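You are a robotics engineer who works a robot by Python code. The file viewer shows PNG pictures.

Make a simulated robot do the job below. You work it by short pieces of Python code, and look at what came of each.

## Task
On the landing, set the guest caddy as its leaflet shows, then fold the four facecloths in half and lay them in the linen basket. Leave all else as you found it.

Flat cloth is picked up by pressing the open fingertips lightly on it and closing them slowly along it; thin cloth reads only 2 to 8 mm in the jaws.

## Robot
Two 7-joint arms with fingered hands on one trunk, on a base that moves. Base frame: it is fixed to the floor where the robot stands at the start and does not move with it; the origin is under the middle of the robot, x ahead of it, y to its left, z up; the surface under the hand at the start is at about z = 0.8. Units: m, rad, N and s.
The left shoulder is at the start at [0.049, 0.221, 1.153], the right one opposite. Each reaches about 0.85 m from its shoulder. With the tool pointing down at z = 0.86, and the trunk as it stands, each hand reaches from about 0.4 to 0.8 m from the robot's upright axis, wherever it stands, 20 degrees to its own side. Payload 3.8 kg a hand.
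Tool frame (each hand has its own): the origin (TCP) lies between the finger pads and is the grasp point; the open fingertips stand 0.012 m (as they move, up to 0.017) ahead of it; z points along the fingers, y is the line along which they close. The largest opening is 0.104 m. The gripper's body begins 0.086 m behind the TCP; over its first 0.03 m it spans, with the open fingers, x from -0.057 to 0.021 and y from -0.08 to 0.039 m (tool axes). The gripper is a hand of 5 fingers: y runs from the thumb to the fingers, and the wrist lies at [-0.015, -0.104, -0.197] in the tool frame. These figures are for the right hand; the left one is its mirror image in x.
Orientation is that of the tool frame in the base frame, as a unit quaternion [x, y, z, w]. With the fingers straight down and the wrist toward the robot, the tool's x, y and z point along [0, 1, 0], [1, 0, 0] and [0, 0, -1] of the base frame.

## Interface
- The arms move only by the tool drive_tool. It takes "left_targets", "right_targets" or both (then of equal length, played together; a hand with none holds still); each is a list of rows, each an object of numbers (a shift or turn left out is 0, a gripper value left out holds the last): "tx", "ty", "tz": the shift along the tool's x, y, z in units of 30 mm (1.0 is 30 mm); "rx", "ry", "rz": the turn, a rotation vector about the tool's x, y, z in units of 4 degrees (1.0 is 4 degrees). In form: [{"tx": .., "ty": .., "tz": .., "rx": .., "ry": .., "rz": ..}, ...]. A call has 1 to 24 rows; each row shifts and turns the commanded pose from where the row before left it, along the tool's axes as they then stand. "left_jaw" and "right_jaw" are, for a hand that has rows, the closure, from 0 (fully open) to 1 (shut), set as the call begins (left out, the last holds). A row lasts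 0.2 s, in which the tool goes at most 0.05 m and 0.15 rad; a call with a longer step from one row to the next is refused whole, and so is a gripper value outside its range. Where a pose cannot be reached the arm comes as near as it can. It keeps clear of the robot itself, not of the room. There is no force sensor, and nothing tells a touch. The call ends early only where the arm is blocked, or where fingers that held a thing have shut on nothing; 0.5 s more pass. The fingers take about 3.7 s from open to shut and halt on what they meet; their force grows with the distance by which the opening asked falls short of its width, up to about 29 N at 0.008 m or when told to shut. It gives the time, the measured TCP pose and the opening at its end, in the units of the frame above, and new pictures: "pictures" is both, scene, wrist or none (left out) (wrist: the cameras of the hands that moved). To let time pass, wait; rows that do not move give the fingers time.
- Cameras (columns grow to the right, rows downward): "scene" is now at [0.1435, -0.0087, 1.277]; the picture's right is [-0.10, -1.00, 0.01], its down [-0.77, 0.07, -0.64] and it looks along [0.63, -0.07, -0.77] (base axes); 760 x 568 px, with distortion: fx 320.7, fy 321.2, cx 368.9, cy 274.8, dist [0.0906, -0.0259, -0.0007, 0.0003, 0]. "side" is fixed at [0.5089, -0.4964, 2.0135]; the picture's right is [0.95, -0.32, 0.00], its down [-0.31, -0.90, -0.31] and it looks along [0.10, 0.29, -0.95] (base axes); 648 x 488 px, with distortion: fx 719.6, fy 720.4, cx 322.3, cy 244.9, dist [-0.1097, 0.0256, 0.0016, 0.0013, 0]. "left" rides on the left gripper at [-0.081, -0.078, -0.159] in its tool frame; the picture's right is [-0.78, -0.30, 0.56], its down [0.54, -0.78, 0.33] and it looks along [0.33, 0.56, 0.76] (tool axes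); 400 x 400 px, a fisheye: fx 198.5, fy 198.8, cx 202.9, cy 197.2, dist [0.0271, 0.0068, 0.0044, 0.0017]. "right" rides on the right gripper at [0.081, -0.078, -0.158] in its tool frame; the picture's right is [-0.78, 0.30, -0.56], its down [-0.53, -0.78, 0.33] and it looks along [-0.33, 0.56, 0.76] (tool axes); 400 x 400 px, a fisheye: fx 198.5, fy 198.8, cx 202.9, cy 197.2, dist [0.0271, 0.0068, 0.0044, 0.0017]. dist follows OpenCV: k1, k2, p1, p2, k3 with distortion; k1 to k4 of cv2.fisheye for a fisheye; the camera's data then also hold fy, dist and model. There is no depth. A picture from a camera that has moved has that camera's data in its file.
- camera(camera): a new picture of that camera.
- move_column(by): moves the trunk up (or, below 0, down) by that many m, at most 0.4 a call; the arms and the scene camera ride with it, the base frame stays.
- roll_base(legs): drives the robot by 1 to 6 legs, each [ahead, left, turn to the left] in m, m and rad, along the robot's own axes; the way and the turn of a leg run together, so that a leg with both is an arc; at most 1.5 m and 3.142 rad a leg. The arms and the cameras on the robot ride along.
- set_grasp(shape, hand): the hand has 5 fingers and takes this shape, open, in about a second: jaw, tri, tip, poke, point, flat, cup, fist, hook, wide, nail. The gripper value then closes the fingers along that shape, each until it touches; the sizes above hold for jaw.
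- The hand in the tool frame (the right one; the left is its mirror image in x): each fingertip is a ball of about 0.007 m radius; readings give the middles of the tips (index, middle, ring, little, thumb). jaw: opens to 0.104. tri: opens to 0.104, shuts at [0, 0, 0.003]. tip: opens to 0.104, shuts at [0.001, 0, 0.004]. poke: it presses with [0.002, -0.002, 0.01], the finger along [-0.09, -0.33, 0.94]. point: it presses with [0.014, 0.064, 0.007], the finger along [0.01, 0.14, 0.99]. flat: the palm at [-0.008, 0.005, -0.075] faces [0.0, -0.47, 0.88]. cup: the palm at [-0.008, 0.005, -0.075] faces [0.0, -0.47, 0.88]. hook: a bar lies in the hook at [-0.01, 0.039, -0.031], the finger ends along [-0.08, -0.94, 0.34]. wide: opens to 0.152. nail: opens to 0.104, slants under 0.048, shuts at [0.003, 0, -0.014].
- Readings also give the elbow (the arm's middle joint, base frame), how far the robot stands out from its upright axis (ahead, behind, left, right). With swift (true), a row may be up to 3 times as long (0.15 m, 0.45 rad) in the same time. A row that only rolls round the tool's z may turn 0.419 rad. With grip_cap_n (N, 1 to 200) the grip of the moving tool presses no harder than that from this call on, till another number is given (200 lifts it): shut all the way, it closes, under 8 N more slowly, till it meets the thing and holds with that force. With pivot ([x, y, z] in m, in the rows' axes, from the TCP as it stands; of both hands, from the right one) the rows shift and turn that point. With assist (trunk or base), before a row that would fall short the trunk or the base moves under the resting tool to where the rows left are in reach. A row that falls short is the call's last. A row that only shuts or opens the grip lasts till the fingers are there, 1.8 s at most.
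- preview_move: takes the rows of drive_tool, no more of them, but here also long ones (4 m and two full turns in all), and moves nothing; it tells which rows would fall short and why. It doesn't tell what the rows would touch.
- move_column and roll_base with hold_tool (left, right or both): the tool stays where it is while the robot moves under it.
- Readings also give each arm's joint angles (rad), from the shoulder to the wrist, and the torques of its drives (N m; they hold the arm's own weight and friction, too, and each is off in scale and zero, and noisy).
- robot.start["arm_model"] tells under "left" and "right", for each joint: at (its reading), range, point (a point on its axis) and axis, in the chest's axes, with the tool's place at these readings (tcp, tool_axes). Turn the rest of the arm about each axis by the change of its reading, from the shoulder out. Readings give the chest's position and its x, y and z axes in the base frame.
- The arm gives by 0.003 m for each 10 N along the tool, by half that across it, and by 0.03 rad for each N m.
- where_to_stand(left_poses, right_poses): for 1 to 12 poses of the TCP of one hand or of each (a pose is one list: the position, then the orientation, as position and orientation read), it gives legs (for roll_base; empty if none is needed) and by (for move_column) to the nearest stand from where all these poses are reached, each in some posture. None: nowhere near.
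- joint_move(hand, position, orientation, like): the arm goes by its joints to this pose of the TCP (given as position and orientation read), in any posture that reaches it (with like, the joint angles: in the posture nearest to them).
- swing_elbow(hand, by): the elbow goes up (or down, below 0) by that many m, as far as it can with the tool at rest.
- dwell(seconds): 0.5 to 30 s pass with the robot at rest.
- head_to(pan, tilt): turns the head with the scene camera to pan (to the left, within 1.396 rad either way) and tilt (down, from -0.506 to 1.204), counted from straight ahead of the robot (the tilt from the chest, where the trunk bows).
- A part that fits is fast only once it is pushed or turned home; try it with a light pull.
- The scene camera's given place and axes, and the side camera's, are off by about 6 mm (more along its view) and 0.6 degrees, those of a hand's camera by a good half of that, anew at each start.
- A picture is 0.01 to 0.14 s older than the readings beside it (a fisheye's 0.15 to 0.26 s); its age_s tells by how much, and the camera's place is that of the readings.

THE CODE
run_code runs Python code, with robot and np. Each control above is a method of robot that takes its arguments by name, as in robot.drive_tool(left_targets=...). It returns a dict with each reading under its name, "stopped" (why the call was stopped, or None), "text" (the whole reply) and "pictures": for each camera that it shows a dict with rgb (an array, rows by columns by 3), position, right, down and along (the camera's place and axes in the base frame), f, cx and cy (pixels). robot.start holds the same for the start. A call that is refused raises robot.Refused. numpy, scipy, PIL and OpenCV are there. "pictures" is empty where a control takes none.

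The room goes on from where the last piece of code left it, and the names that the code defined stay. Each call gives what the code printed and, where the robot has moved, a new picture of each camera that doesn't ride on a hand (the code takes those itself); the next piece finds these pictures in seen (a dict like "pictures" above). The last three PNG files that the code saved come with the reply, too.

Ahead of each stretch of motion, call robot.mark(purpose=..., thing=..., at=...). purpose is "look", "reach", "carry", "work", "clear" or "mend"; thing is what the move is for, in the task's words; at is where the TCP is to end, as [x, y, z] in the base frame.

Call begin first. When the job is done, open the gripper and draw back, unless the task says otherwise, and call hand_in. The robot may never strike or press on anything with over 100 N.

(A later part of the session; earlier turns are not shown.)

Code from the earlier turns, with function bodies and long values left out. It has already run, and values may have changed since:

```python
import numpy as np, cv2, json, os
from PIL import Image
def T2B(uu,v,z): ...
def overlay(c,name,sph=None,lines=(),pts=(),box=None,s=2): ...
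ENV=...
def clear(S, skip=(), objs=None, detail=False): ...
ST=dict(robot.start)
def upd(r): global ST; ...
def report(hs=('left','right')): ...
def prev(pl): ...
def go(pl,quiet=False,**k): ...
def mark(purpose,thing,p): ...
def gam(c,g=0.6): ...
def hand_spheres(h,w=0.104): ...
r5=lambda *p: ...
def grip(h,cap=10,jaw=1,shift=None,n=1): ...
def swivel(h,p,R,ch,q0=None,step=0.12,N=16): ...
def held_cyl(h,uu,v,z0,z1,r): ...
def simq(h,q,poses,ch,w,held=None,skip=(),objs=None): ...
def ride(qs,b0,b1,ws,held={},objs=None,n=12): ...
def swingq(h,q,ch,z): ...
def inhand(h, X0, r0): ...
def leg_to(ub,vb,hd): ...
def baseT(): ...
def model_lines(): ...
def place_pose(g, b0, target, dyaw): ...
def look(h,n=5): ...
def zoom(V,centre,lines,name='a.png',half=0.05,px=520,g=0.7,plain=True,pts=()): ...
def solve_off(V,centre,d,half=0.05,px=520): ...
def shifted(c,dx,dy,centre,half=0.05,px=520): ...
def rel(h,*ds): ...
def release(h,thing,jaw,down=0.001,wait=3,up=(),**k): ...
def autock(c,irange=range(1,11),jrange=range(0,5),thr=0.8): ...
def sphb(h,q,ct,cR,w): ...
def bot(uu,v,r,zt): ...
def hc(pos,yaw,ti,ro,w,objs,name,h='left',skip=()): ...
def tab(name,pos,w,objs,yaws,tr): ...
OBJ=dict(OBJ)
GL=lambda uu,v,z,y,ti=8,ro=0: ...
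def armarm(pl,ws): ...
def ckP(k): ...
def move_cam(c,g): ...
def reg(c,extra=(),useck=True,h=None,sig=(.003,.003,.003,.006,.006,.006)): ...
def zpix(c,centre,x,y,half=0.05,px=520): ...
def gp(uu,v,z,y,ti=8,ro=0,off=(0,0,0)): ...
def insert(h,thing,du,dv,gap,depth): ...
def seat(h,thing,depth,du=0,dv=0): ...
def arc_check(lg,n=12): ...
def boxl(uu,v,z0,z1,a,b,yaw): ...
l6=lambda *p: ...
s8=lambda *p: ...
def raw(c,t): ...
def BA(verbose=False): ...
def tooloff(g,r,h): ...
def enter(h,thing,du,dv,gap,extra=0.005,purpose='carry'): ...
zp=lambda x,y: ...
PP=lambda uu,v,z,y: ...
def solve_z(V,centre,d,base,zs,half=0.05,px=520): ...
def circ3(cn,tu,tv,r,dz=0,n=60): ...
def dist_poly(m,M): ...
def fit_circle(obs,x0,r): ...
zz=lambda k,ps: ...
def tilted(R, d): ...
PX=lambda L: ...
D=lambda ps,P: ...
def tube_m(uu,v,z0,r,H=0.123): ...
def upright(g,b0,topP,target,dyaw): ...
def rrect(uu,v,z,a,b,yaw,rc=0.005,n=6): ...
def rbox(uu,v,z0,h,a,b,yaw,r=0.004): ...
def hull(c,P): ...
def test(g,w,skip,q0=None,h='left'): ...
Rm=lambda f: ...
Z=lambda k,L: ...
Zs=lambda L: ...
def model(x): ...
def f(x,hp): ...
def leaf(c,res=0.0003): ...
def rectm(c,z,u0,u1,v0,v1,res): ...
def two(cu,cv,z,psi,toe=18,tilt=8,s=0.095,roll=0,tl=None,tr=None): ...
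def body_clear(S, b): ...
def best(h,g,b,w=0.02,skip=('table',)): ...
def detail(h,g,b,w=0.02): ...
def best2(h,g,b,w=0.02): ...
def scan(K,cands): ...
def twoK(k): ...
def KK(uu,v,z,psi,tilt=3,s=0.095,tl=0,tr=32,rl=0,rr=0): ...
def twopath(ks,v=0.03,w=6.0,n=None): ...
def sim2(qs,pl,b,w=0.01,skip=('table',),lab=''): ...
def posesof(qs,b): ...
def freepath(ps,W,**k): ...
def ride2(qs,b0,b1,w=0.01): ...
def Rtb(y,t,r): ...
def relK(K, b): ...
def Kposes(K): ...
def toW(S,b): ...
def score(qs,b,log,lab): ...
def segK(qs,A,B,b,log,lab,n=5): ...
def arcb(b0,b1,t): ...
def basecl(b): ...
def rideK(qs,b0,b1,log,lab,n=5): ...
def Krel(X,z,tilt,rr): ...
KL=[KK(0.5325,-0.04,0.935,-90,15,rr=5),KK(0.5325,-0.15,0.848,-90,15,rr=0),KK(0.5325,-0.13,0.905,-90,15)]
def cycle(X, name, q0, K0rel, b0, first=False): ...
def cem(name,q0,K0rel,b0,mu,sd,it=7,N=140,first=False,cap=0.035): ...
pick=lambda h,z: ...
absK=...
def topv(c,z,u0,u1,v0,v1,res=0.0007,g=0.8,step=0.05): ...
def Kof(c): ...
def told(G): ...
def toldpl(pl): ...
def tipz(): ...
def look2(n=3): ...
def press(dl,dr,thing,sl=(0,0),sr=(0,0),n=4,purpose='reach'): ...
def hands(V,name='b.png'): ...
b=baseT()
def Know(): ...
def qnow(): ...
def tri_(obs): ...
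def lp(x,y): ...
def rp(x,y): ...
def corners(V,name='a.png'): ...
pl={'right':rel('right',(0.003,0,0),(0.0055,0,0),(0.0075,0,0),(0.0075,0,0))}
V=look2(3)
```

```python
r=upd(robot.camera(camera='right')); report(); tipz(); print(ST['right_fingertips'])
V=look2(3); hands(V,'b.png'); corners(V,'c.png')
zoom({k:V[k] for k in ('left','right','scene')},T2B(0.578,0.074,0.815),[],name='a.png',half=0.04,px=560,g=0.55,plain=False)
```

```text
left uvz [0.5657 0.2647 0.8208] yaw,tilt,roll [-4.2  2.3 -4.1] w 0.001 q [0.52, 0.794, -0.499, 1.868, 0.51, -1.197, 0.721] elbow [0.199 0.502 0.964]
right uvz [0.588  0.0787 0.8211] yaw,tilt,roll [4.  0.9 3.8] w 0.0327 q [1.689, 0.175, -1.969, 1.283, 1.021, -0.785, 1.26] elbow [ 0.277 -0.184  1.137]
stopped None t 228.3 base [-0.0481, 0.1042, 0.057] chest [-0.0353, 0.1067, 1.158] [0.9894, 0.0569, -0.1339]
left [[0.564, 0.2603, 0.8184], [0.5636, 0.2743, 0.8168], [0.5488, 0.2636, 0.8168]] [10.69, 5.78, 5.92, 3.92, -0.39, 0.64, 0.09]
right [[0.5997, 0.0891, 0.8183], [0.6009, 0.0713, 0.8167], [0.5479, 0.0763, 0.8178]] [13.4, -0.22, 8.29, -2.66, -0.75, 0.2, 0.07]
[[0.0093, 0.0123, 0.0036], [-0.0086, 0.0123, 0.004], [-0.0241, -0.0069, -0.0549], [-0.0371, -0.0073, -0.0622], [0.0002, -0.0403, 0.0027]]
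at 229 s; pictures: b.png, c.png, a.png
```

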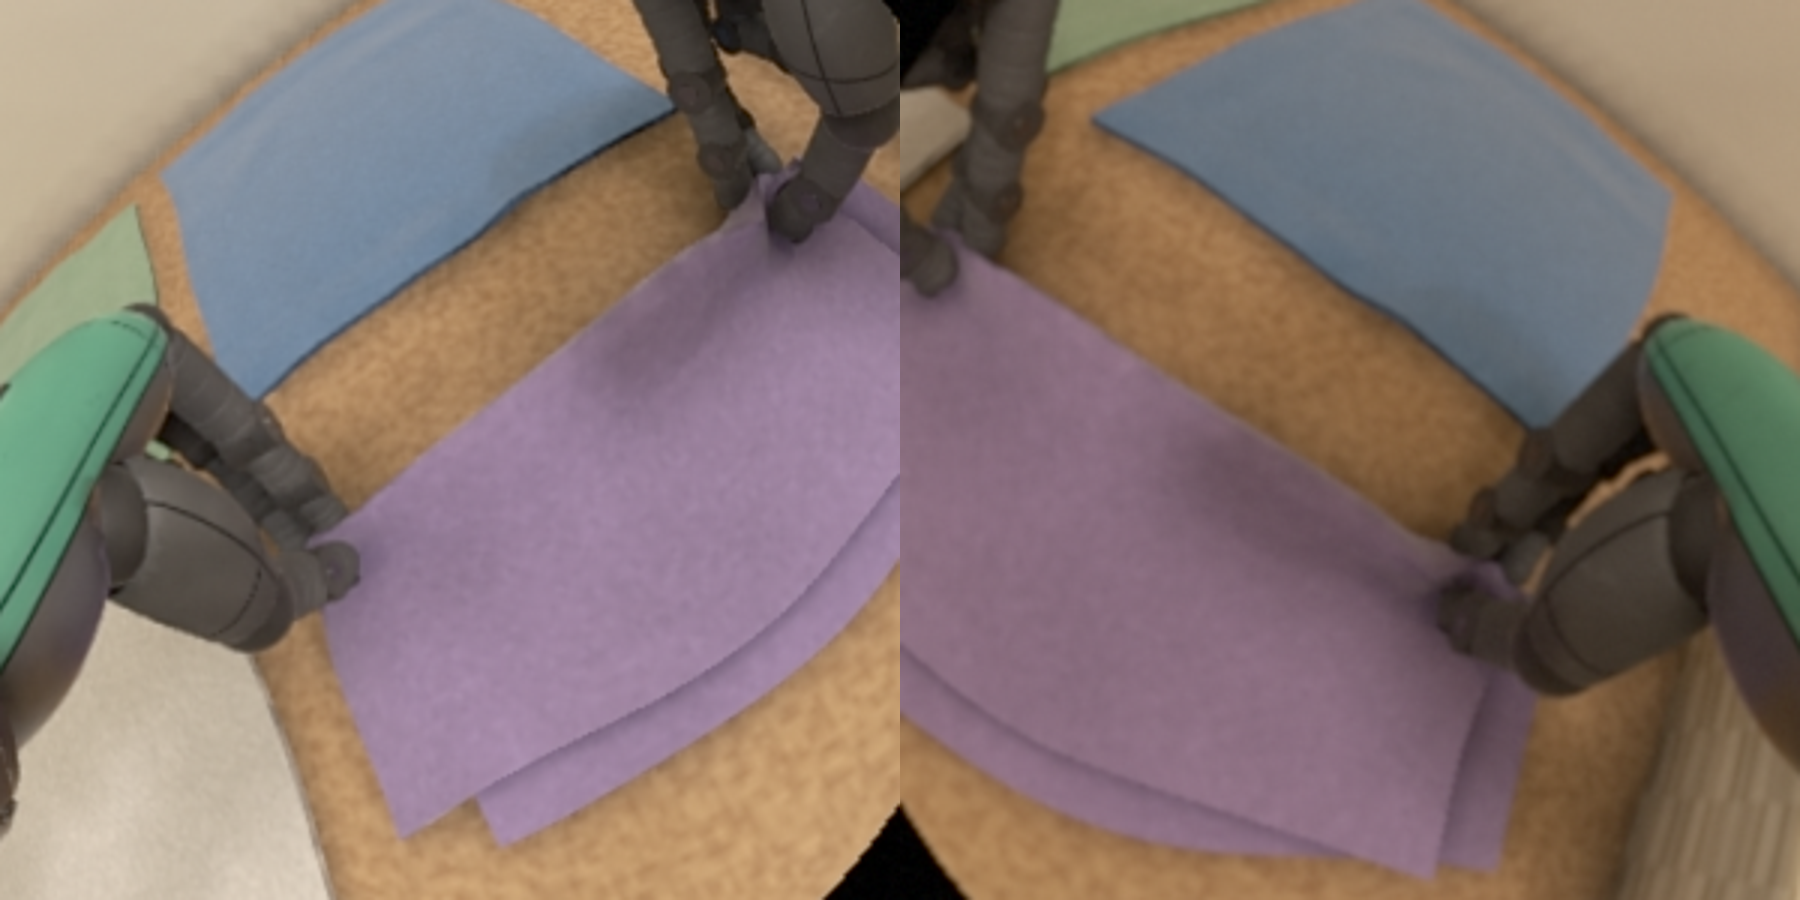

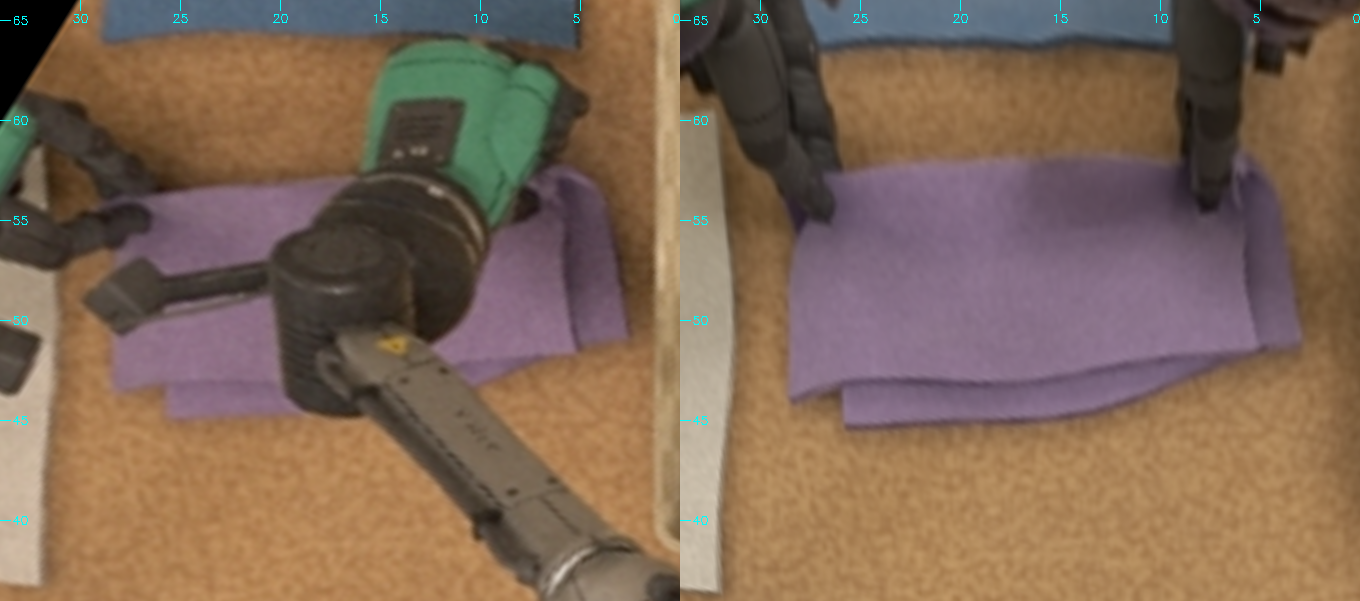

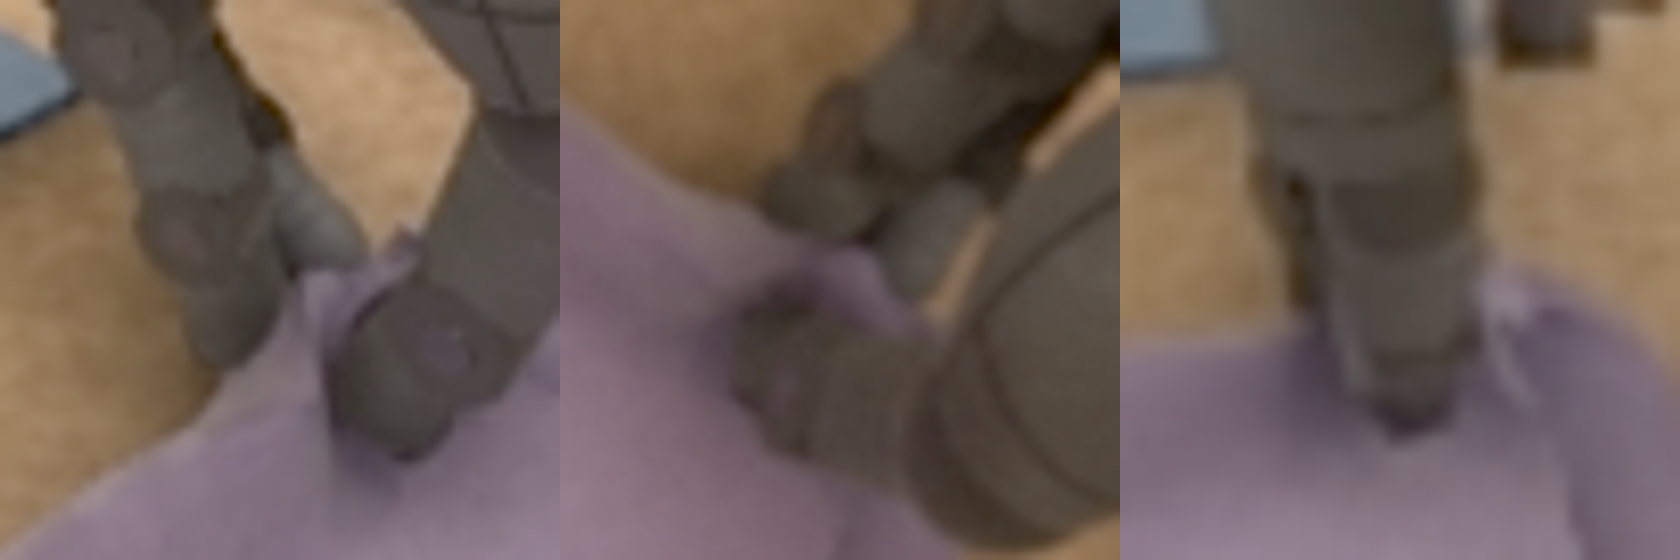

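```python
K0=Know(); print({k:round(v,3) for k,v in K0.items()})
Sb=(0.06,0.25,-44)
for kc in [KK(0.49,0.06,0.998,-22,12,s=0.094,rr=4),KK(0.50,0.06,0.998,-25,15,s=0.094,rr=4)]:
    Kc=absK(kc,b); K1=dict(K0,u=0.565,z=0.925,psi=2,s=0.0945,tilt=5,tl=2,tr=10,rl=3,rr=5)
    q1=sim2(qnow(),twopath([K0,K1,Kc]),b,lab='lift'); ride2(q1,b,Sb)
    Ka=absK(kc,Sb); print({k:round(float(v),3) for k,v in Ka.items()})
    q2=sim2(q1,twopath([Ka,dict(KL[0],z=0.99,v=-0.055,s=0.094),dict(KL[0],v=-0.05,s=0.094),dict(KL[1],v=-0.17,s=0.094)]),Sb,lab='lay')
```

```text
{'u': 0.577, 'v': 0.17, 'z': 0.821, 'psi': 5.253, 'tilt': 1.6, 's': 0.095, 'tl': 9.453, 'tr': -1.253, 'rl': 4.1, 'rr': 3.8}
lift n 12 arm-arm 0.019
    l (0.0258, 'wallL', 51, 7) body 0.065 err 0.0000 lim (0.36, 4) q2max 0.82 [ 0.79  0.78 -0.47  2.15  0.8  -1.39  0.43] elb [0.24 0.49 1.  ] reach 0.35
    r (0.0418, 'bL', 15, 0) body 0.032 err 0.0000 lim (0.19, 4) q2max 0.74 [ 2.1   0.74 -1.88  2.32  0.87 -1.21  1.64] elb [ 0.18 -0.32  1.23] reach 0.30
  ride [-0.02  0.11 -9.33] [  0.06   0.25 -44.  ] {'left': (0.0336, 'wallL', 51), 'right': (0.1096, 'bL', 19)}
{'u': 0.454, 'v': -0.047, 'z': 0.998, 'psi': -66.0, 'tilt': 12.0, 's': 0.094, 'tl': 0.0, 'tr': 32.0, 'rl': 0.0, 'rr': 4.0}
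lay n 13 arm-arm 0.060
    l (-0.004, 'bR', 1, 12) body 0.041 err 0.0000 lim (0.44, 4) q2max 0.78 [ 1.03  0.31 -0.62  1.01  1.15 -0.91 -0.64] elb [0.47 0.26 0.99] reach 0.57
    r (-0.0051, 'bR', 6, 12) body 0.032 err 0.0000 lim (0.23, 4) q2max 0.67 [ 1.85  0.33 -2.13  1.77  0.66 -1.3   2.04] elb [ 0.1  -0.19  1.18] reach 0.44
lift n 12 arm-arm 0.019
    l (0.0253, 'wallL', 51, 7) body 0.065 err 0.0000 lim (0.4, 4) q2max 0.83 [ 0.78  0.78 -0.46  2.11  0.82 -1.29  0.36] elb [0.24 0.49 1.  ] reach 0.36
    r (0.0418, 'bL', 15, 0) body 0.032 err 0.0000 lim (0.19, 4) q2max 0.71 [ 2.08  0.71 -1.89  2.32  0.79 -1.27  1.73] elb [ 0.19 -0.32  1.23] reach 0.30
  ride [-0.02  0.11 -9.33] [  0.06   0.25 -44.  ] {'left': (0.0321, 'wallL', 51), 'right': (0.109, 'bL', 19)}
{'u': 0.461, 'v': -0.054, 'z': 0.998, 'psi': -69.0, 'tilt': 15.0, 's': 0.094, 'tl': 0.0, 'tr': 32.0, 'rl': 0.0, 'rr': 4.0}
lay n 13 arm-arm 0.060
    l (-0.004, 'bR', 1, 12) body 0.041 err 0.0000 lim (0.48, 4) q2max 0.78 [ 1.03  0.32 -0.63  1.01  1.16 -0.91 -0.63] elb [0.47 0.26 1.  ] reach 0.57
    r (-0.0051, 'bR', 6, 12) body 0.033 err 0.0000 lim (0.23, 4) q2max 0.63 [ 1.83  0.33 -2.12  1.77  0.65 -1.31  2.03] elb [ 0.1  -0.19  1.17] reach 0.44
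at 229 s; pictures: none, as the robot has not moved
```

```python
K0b=dict(K0,z=K0['z']+0.012,u=K0['u']-0.001)
pl=toldpl(twopath([K0,K0b,K1,Kc],v=0.02,w=4))
mark('carry','purple facecloth',pl['left'][-1][0]); go(pl); tipz(); print(ST['right_fingertips'])
V=look2(3)
def both(V,name='b.png'): Image.fromarray(np.hstack([overlay(gam(V[k],0.7),None,box=(0,0,400,400),s=2) for k in ('left','right')])).save(name)
both(V); Image.fromarray(overlay(gam(V['scene'],0.7),None,box=(190,160,430,320),s=5)).save('a.png')
```

```text
left uvz [0.5299 0.1678 0.9955] yaw,tilt,roll [-34.2  14.8  -0.2] w 0.001 q [0.773, 0.787, -0.463, 2.129, 0.819, -1.295, 0.377] elbow [0.244 0.495 0.994]
right uvz [0.4289 0.0148 0.9999] yaw,tilt,roll [-2.3 15.1  3.8] w 0.0017 q [2.094, 0.705, -1.883, 2.325, 0.806, -1.274, 1.73] elbow [ 0.189 -0.315  1.234]
stopped None t 233.3 base [-0.0481, 0.1042, 0.057] chest [-0.0342, 0.107, 1.1562] [0.989, 0.0569, -0.1366]
left [[0.5287, 0.1634, 0.993], [0.5337, 0.1769, 0.9916], [0.5162, 0.174, 0.9889]] [11.11, 5.3, 6.57, 2.14, -0.76, 0.71, -0.07]
right [[0.4255, 0.0225, 0.9978], [0.4247, 0.0064, 0.9957], [0.4089, 0.0173, 0.9911]] [10.01, -0.85, 9.24, -2.4, -0.63, -0.39, -0.06]
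[[0.0074, -0.0042, 0.0016], [-0.0088, -0.0046, 0.0025], [-0.0249, -0.0046, -0.0657], [-0.0371, -0.006, -0.0696], [0.0011, -0.0217, 0.0033]]
at 234 s; pictures: scene, side, b.png, a.png
```

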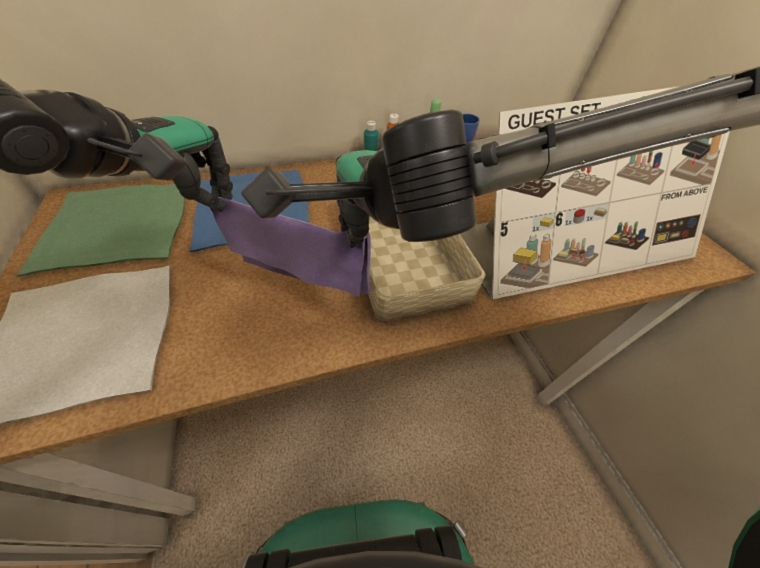

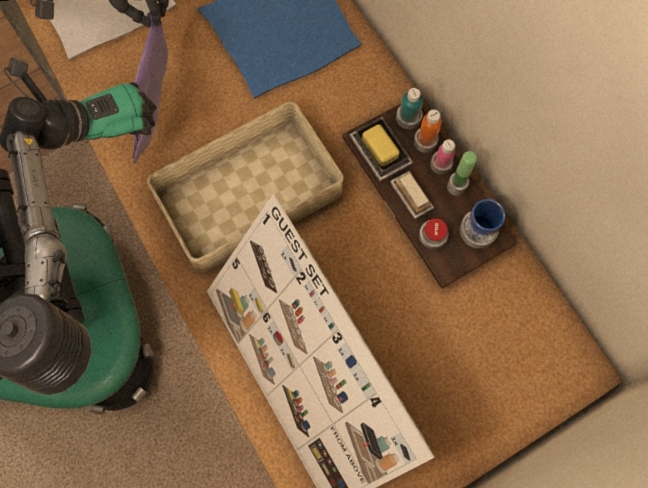

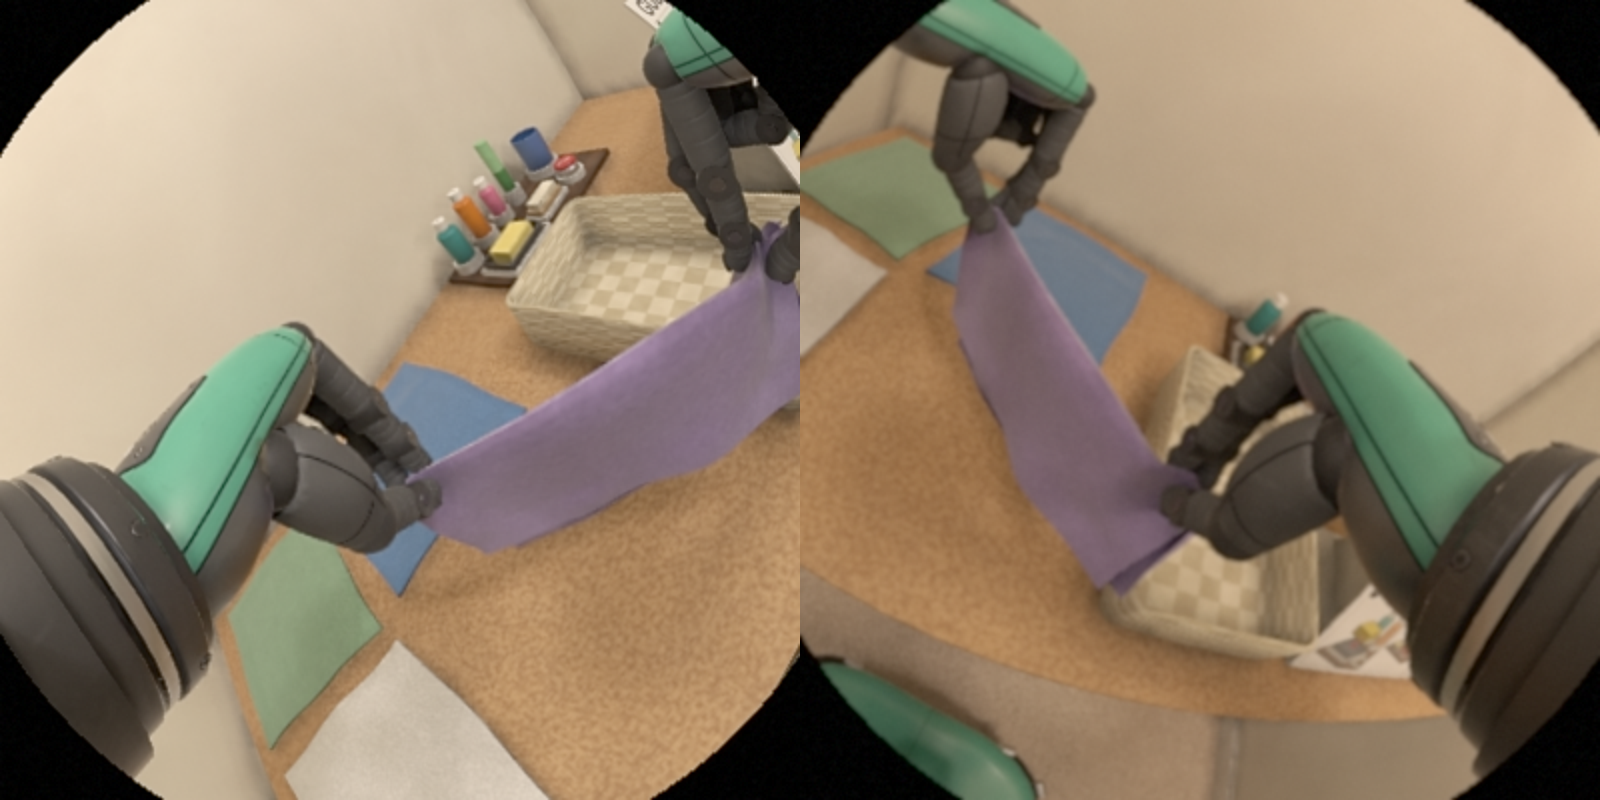

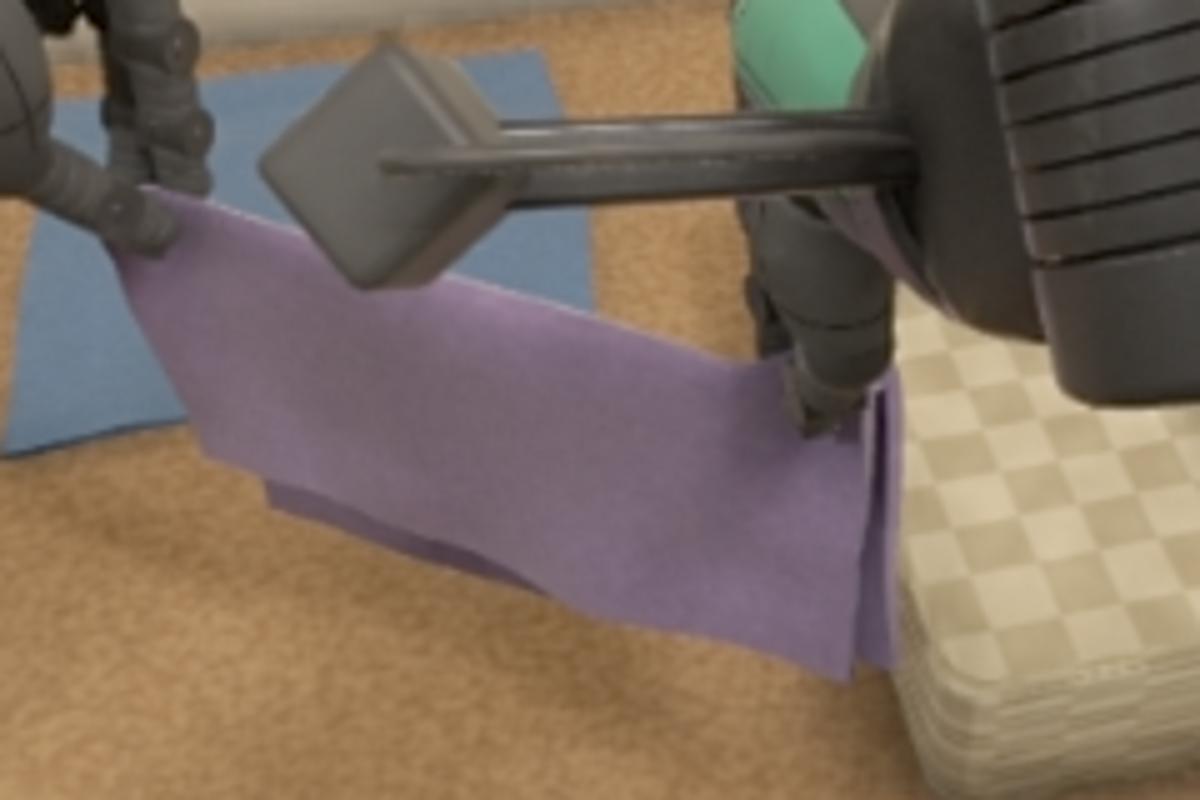

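```python
sp=lambda x,y:(190+x/5,160+y/5)
print('nearL',tri_({'left':(244,276),'right':(76.5,157.5),'scene':sp(207,455)}))
print('farL',tri_({'left':(260,273.5),'right':(80,171),'scene':sp(270,507)}))
print('nearR',tri_({'right':(149,293.5),'scene':sp(850,682)}))
print('farR',tri_({'right':(161,297),'scene':sp(893,668)}))
lg=leg_to(*Sb); print(lg,arc_check(lg)); ride2(qnow(),baseT(),Sb)
```

```text
nearL (array([0.5271, 0.1894, 0.8939]), [0.5, 1.0, 0.9])
farL (array([0.5188, 0.1754, 0.8762]), [1.1, 3.1, 2.4])
nearR (array([0.3887, 0.0107, 0.8892]), [0.1, 0.1])
farR (array([ 0.3876, -0.0031,  0.8942]), [1.1, 1.1])
[0.0136, 0.1634, -0.605] [0.17  0.161 0.151 0.142 0.132 0.123 0.113 0.103 0.093 0.083 0.073 0.063]
  ride [-0.02  0.11 -9.33] [  0.06   0.25 -44.  ] {'left': (0.0308, 'wallL', 51), 'right': (0.113, 'bL', 19)}
at 234 s; pictures: none, as the robot has not moved
```

```python
Ka=absK(kc,Sb); mark('carry','purple facecloth',twoK(Ka)['left'][0])
r=upd(robot.roll_base(legs=[lg])); report(); print(baseT())
V=look2(3); both(V)
```

```text
left uvz [ 0.5504 -0.0105  0.9952] yaw,tilt,roll [-68.4  14.9  -0.3] w 0.0 q [0.771, 0.789, -0.461, 2.129, 0.819, -1.293, 0.377] elbow [0.497 0.421 0.994]
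right uvz [ 0.3799 -0.0804  0.9999] yaw,tilt,roll [-36.3  15.1   3.8] w 0.0017 q [2.096, 0.705, -1.883, 2.325, 0.808, -1.274, 1.726] elbow [-0.004 -0.218  1.234]
stopped None t 236.9 base [0.0105, 0.2634, -0.542] chest [0.0162, 0.2561, 1.1562] [0.8499, -0.5088, -0.1367]
(np.float64(0.06770605578420616), np.float64(0.2547659710600024), np.float64(-43.65431249609062))
at 237 s; pictures: scene, side, b.png
```

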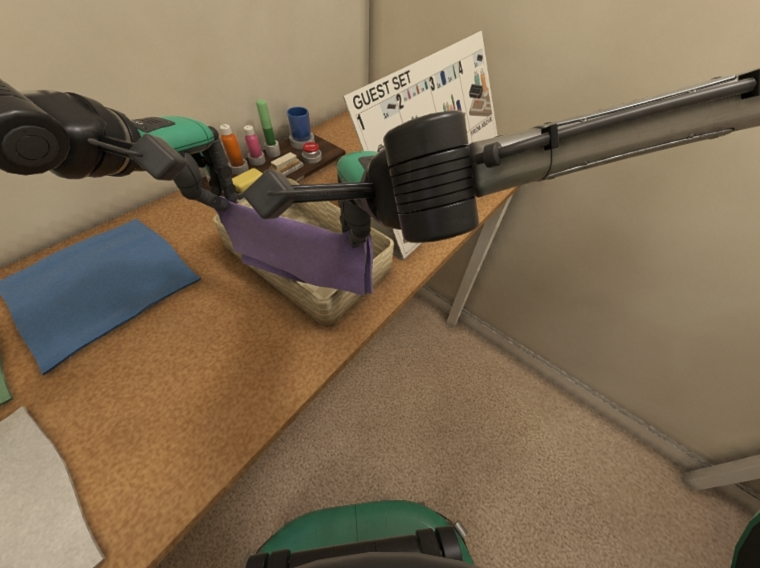

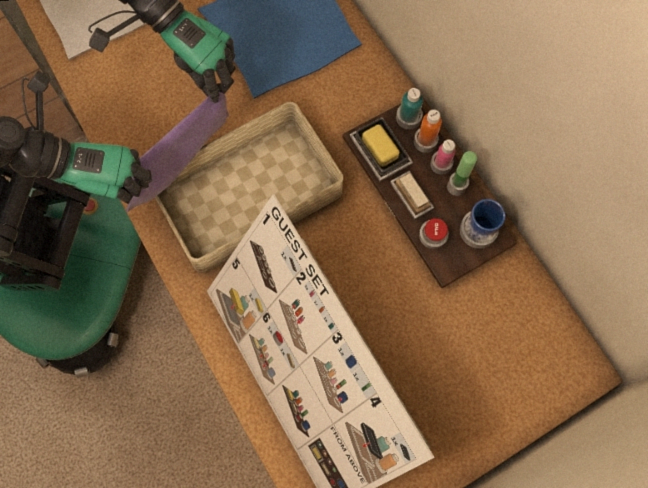

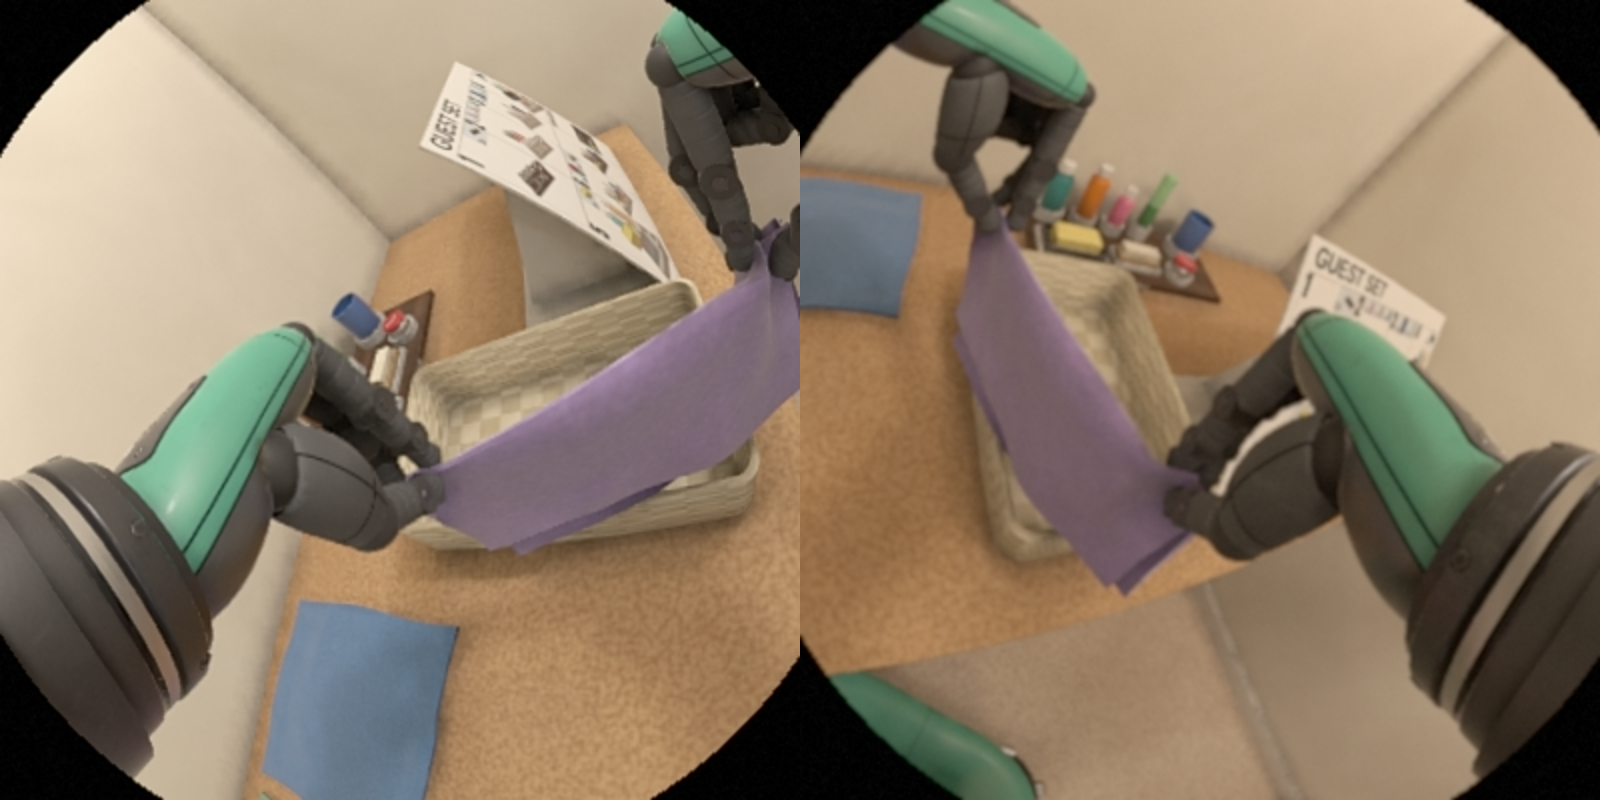

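```python
Image.fromarray(np.hstack([topv(V['side'],0.808,0.36,0.71,-0.24,0.02,res=0.0005),topv(V['side'],0.875,0.36,0.71,-0.24,0.02,res=0.0005)])).save('a.png')
print({k:v for k,v in ENV.items() if k[0]=='b'})
b=baseT(); K0=Know(); print({k:round(v,3) for k,v in K0.items()})
```

```text
{'bL': <function <lambda> at 0x7efe075e2520>, 'bR': <function <lambda> at 0x7efe075e25c0>, 'bN': <function <lambda> at 0x7efe075e2340>, 'bF': <function <lambda> at 0x7efe075e23e0>}
{'u': 0.466, 'v': -0.047, 'z': 0.997, 'psi': -67.437, 'tilt': 15.0, 's': 0.095, 'tl': 0.963, 'tr': 31.137, 'rl': 0.3, 'rr': 3.8}
at 237 s; pictures: a.png
```

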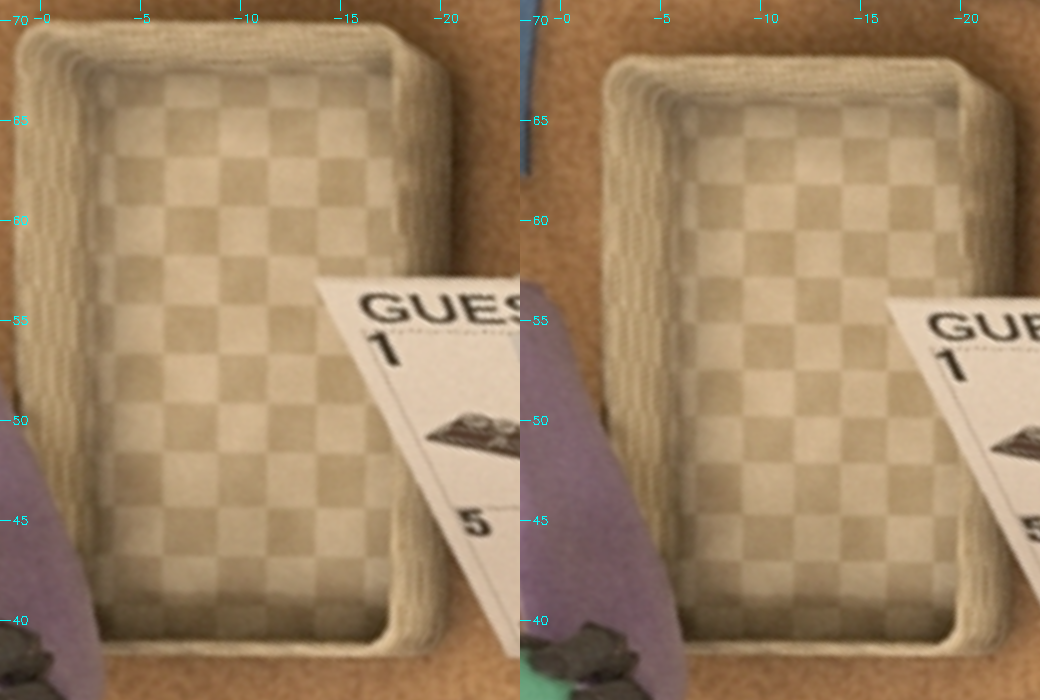

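```python
def hclear(k,w):
    G=twoK(k); o=[]
    for h in G:
        s=hand_spheres(h,w); S=np.c_[s[:,:3]@G[h][1].T+G[h][0],s[:,3]]; o.append(clear(S,('table',),None,True)[:2])
    return o
for tilt in (15,22,28):
  for z in (0.838,0.848):
    for (rl,rr) in ((0,0),(-5,-5)):
        k=KK(0.537,-0.158,z,-90,tilt,s=0.094,tl=0,tr=32,rl=rl,rr=rr); print(tilt,z,rl,hclear(k,0.012))
print(np.round(hand_spheres('right',0.012),3))
```

```text
15 0.838 0 [[(0.0011, 'bF', 16), (0.0017, 'bR', 7)], [(0.0017, 'bR', 7), (0.0028, 'bN', 16)]]
15 0.838 -5 [[(0.0017, 'bR', 2), (0.0061, 'bF', 16)], [(0.0034, 'bR', 7), (0.0075, 'bN', 16)]]
15 0.848 0 [[(0.0059, 'bR', 7), (0.0107, 'bF', 16)], [(0.0059, 'bR', 7), (0.0115, 'bN', 11)]]
15 0.848 -5 [[(0.0053, 'bR', 2), (0.0145, 'bF', 11)], [(0.0072, 'bR', 6), (0.0148, 'bN', 11)]]
22 0.838 0 [[(-0.0013, 'bF', 16), (0.007, 'bR', 7)], [(-0.0013, 'bN', 16), (0.0062, 'bR', 7)]]
22 0.838 -5 [[(0.0037, 'bF', 16), (0.0068, 'bR', 2)], [(0.0033, 'bN', 16), (0.0082, 'bR', 7)]]
22 0.848 0 [[(0.0079, 'bF', 16), (0.0098, 'bR', 6)], [(0.0079, 'bN', 16), (0.0084, 'bR', 6)]]
22 0.848 -5 [[(0.0098, 'bR', 1), (0.0122, 'bF', 16)], [(0.0094, 'bR', 6), (0.0115, 'bN', 11)]]
28 0.838 0 [[(-0.0033, 'bF', 16), (0.0119, 'bR', 2)], [(-0.005, 'bN', 16), (0.0104, 'bR', 6)]]
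28 0.838 -5 [[(0.0015, 'bF', 16), (0.0116, 'bR', 2)], [(-0.0006, 'bN', 16), (0.0116, 'bR', 6)]]
28 0.848 0 [[(0.005, 'bF', 16), (0.0122, 'bR', 1)], [(0.0045, 'bN', 16), (0.0104, 'bR', 6)]]
28 0.848 -5 [[(0.0094, 'bF', 16), (0.0122, 'bR', 1)], [(0.0084, 'bN', 16), (0.0116, 'bR', 6)]]
[[ 0.008  0.013  0.003  0.008]
 [ 0.008  0.029 -0.012  0.008]
 [ 0.009  0.039 -0.029  0.008]
 [ 0.011  0.033 -0.052  0.008]
 [ 0.012  0.026 -0.072  0.011]
 [-0.009  0.013  0.003  0.008]
 [-0.009  0.029 -0.012  0.008]
 [-0.009  0.039 -0.029  0.008]
 [-0.008  0.033 -0.052  0.008]
 [-0.008  0.026 -0.072  0.011]
 [-0.027  0.006 -0.039  0.008]
 [-0.026 -0.011 -0.04   0.008]
 [-0.025 -0.008 -0.053  0.008]
 [-0.028  0.016 -0.056  0.009]
 [-0.028  0.026 -0.074  0.011]
 [-0.043  0.008 -0.05   0.008]
 [-0.039 -0.008 -0.05   0.008]
 [-0.044  0.014 -0.066  0.009]
 [-0.043  0.02  -0.083  0.012]
 [ 0.    -0.013  0.002  0.008]
 [ 0.001 -0.023 -0.016  0.009]
 [ 0.002 -0.033 -0.035  0.01 ]
 [ 0.003 -0.036 -0.058  0.016]
 [ 0.002 -0.036 -0.08   0.019]
 [ 0.009  0.016 -0.082  0.014]
 [ 0.006 -0.005 -0.096  0.014]
 [ 0.002 -0.028 -0.112  0.015]
 [-0.043  0.008 -0.094  0.014]
 [-0.044 -0.008 -0.104  0.014]
 [-0.044 -0.024 -0.114  0.014]
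 [-0.04  -0.04  -0.122  0.016]
 [-0.017  0.016 -0.087  0.018]
 [-0.018 -0.01  -0.102  0.022]
 [-0.018 -0.035 -0.11   0.026]
 [-0.016 -0.056 -0.133  0.032]
 [-0.015 -0.072 -0.154  0.032]
 [-0.015 -0.088 -0.175  0.031]
 [ 0.083 -0.082 -0.163  0.021]
 [ 0.06  -0.08  -0.162  0.012]
 [ 0.04  -0.085 -0.165  0.014]
 [ 0.022 -0.085 -0.165  0.014]]
at 237 s; pictures: none, as the robot has not moved
```

```python
def laykeys(uu=0.538,s=0.0945,dz=0):
    return [KK(uu-0.004,-0.066,0.992,-90,17,s=s,tl=0,tr=32,rl=0,rr=2),KK(uu,-0.070,0.940+dz,-90,19,s=s,tl=0,tr=32,rl=-1,rr=0),KK(uu,-0.118,0.888+dz,-90,21,s=s,tl=0,tr=32,rl=-2,rr=-2),KK(uu,-0.157,0.849+dz*0.5,-90,22,s=s,tl=0,tr=32,rl=-3,rr=-3)]
LK=laykeys(); pl=twopath([K0]+LK,v=0.02,w=4); q2=sim2(qnow(),pl,b,lab='lay'); print(ENV.keys(),OBJ.keys())
prev(toldpl(pl))
```

```text
lay n 17 arm-arm 0.058
    l (0.0107, 'bF', 11, 16) body 0.044 err 0.0000 lim (0.43, 4) q2max 0.78 [ 0.92  0.37 -0.59  1.15  1.2  -0.8  -0.7 ] elb [0.47 0.3  0.97] reach 0.55
    r (0.0106, 'bR', 6, 16) body 0.033 err 0.0000 lim (0.2, 4) q2max 0.68 [ 1.84  0.27 -2.17  1.8   0.56 -1.43  2.11] elb [ 0.12 -0.18  1.17] reach 0.43
dict_keys(['table', 'wallB', 'wallR', 'leaflet', 'gus1', 'gus2', 'bL', 'bR', 'bN', 'bF', 'caddy', 'ring_teal', 'ring_orange', 'ring_pink', 'ring_green', 'ring_cup', 'ring_balm', 'wallL']) dict_keys(['teal', 'orange', 'pink', 'green', 'cup', 'balm', 'dish', 'soap', 'brush'])
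every row is in reach
at 237 s; pictures: scene, side
```

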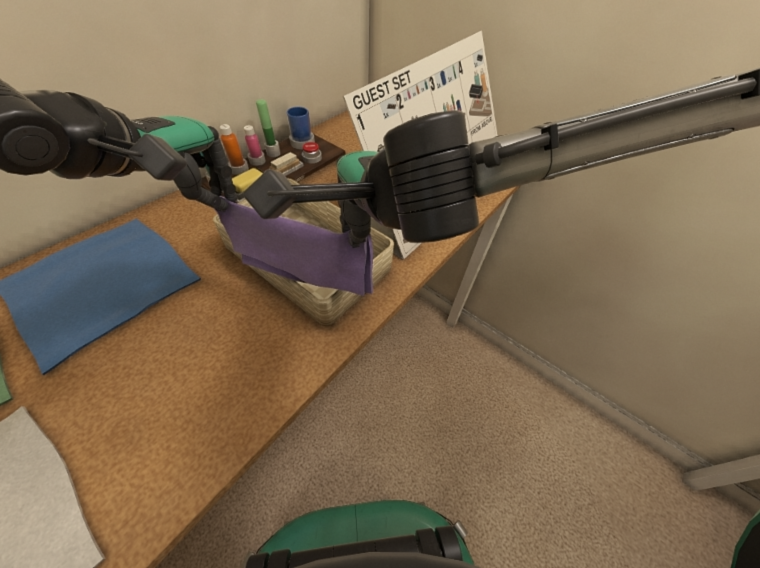

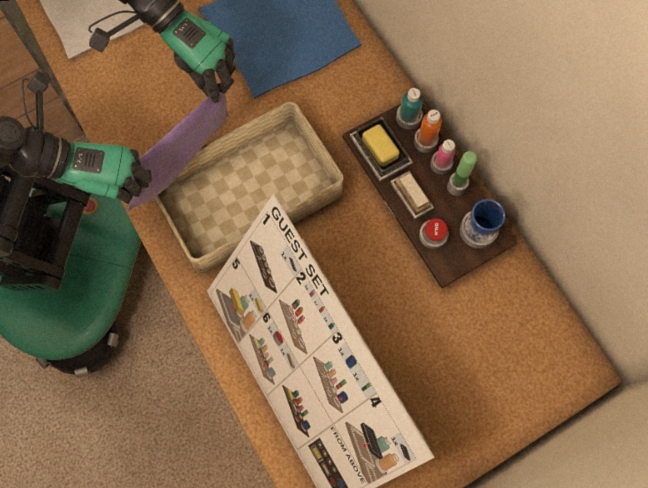

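```python
pl=toldpl(twopath([K0,LK[0],dict(LK[1],z=0.955,v=-0.068)],v=0.022,w=4))
mark('carry','purple facecloth',pl['left'][-1][0]); go(pl)
V=look2(3); both(V)
Image.fromarray(overlay(gam(V['side'],0.7),None,box=(120,40,380,290),s=4)).save('a.png')
```

```text
left uvz [ 0.6291 -0.0682  0.9521] yaw,tilt,roll [-89.9  18.9   1.3] w 0.0 q [0.892, 0.637, -0.482, 1.555, 1.237, -1.07, -0.435] elbow [0.499 0.369 0.993]
right uvz [ 0.4452 -0.0642  0.958 ] yaw,tilt,roll [-58.2  18.8   0. ] w 0.0017 q [1.974, 0.202, -1.906, 1.937, 0.833, -1.642, 2.056] elbow [ 0.131 -0.159  1.219]
stopped None t 239.8 base [0.0104, 0.2632, -0.542] chest [0.0155, 0.2556, 1.1566] [0.8502, -0.5086, -0.1361]
at 241 s; pictures: scene, side, b.png, a.png
```

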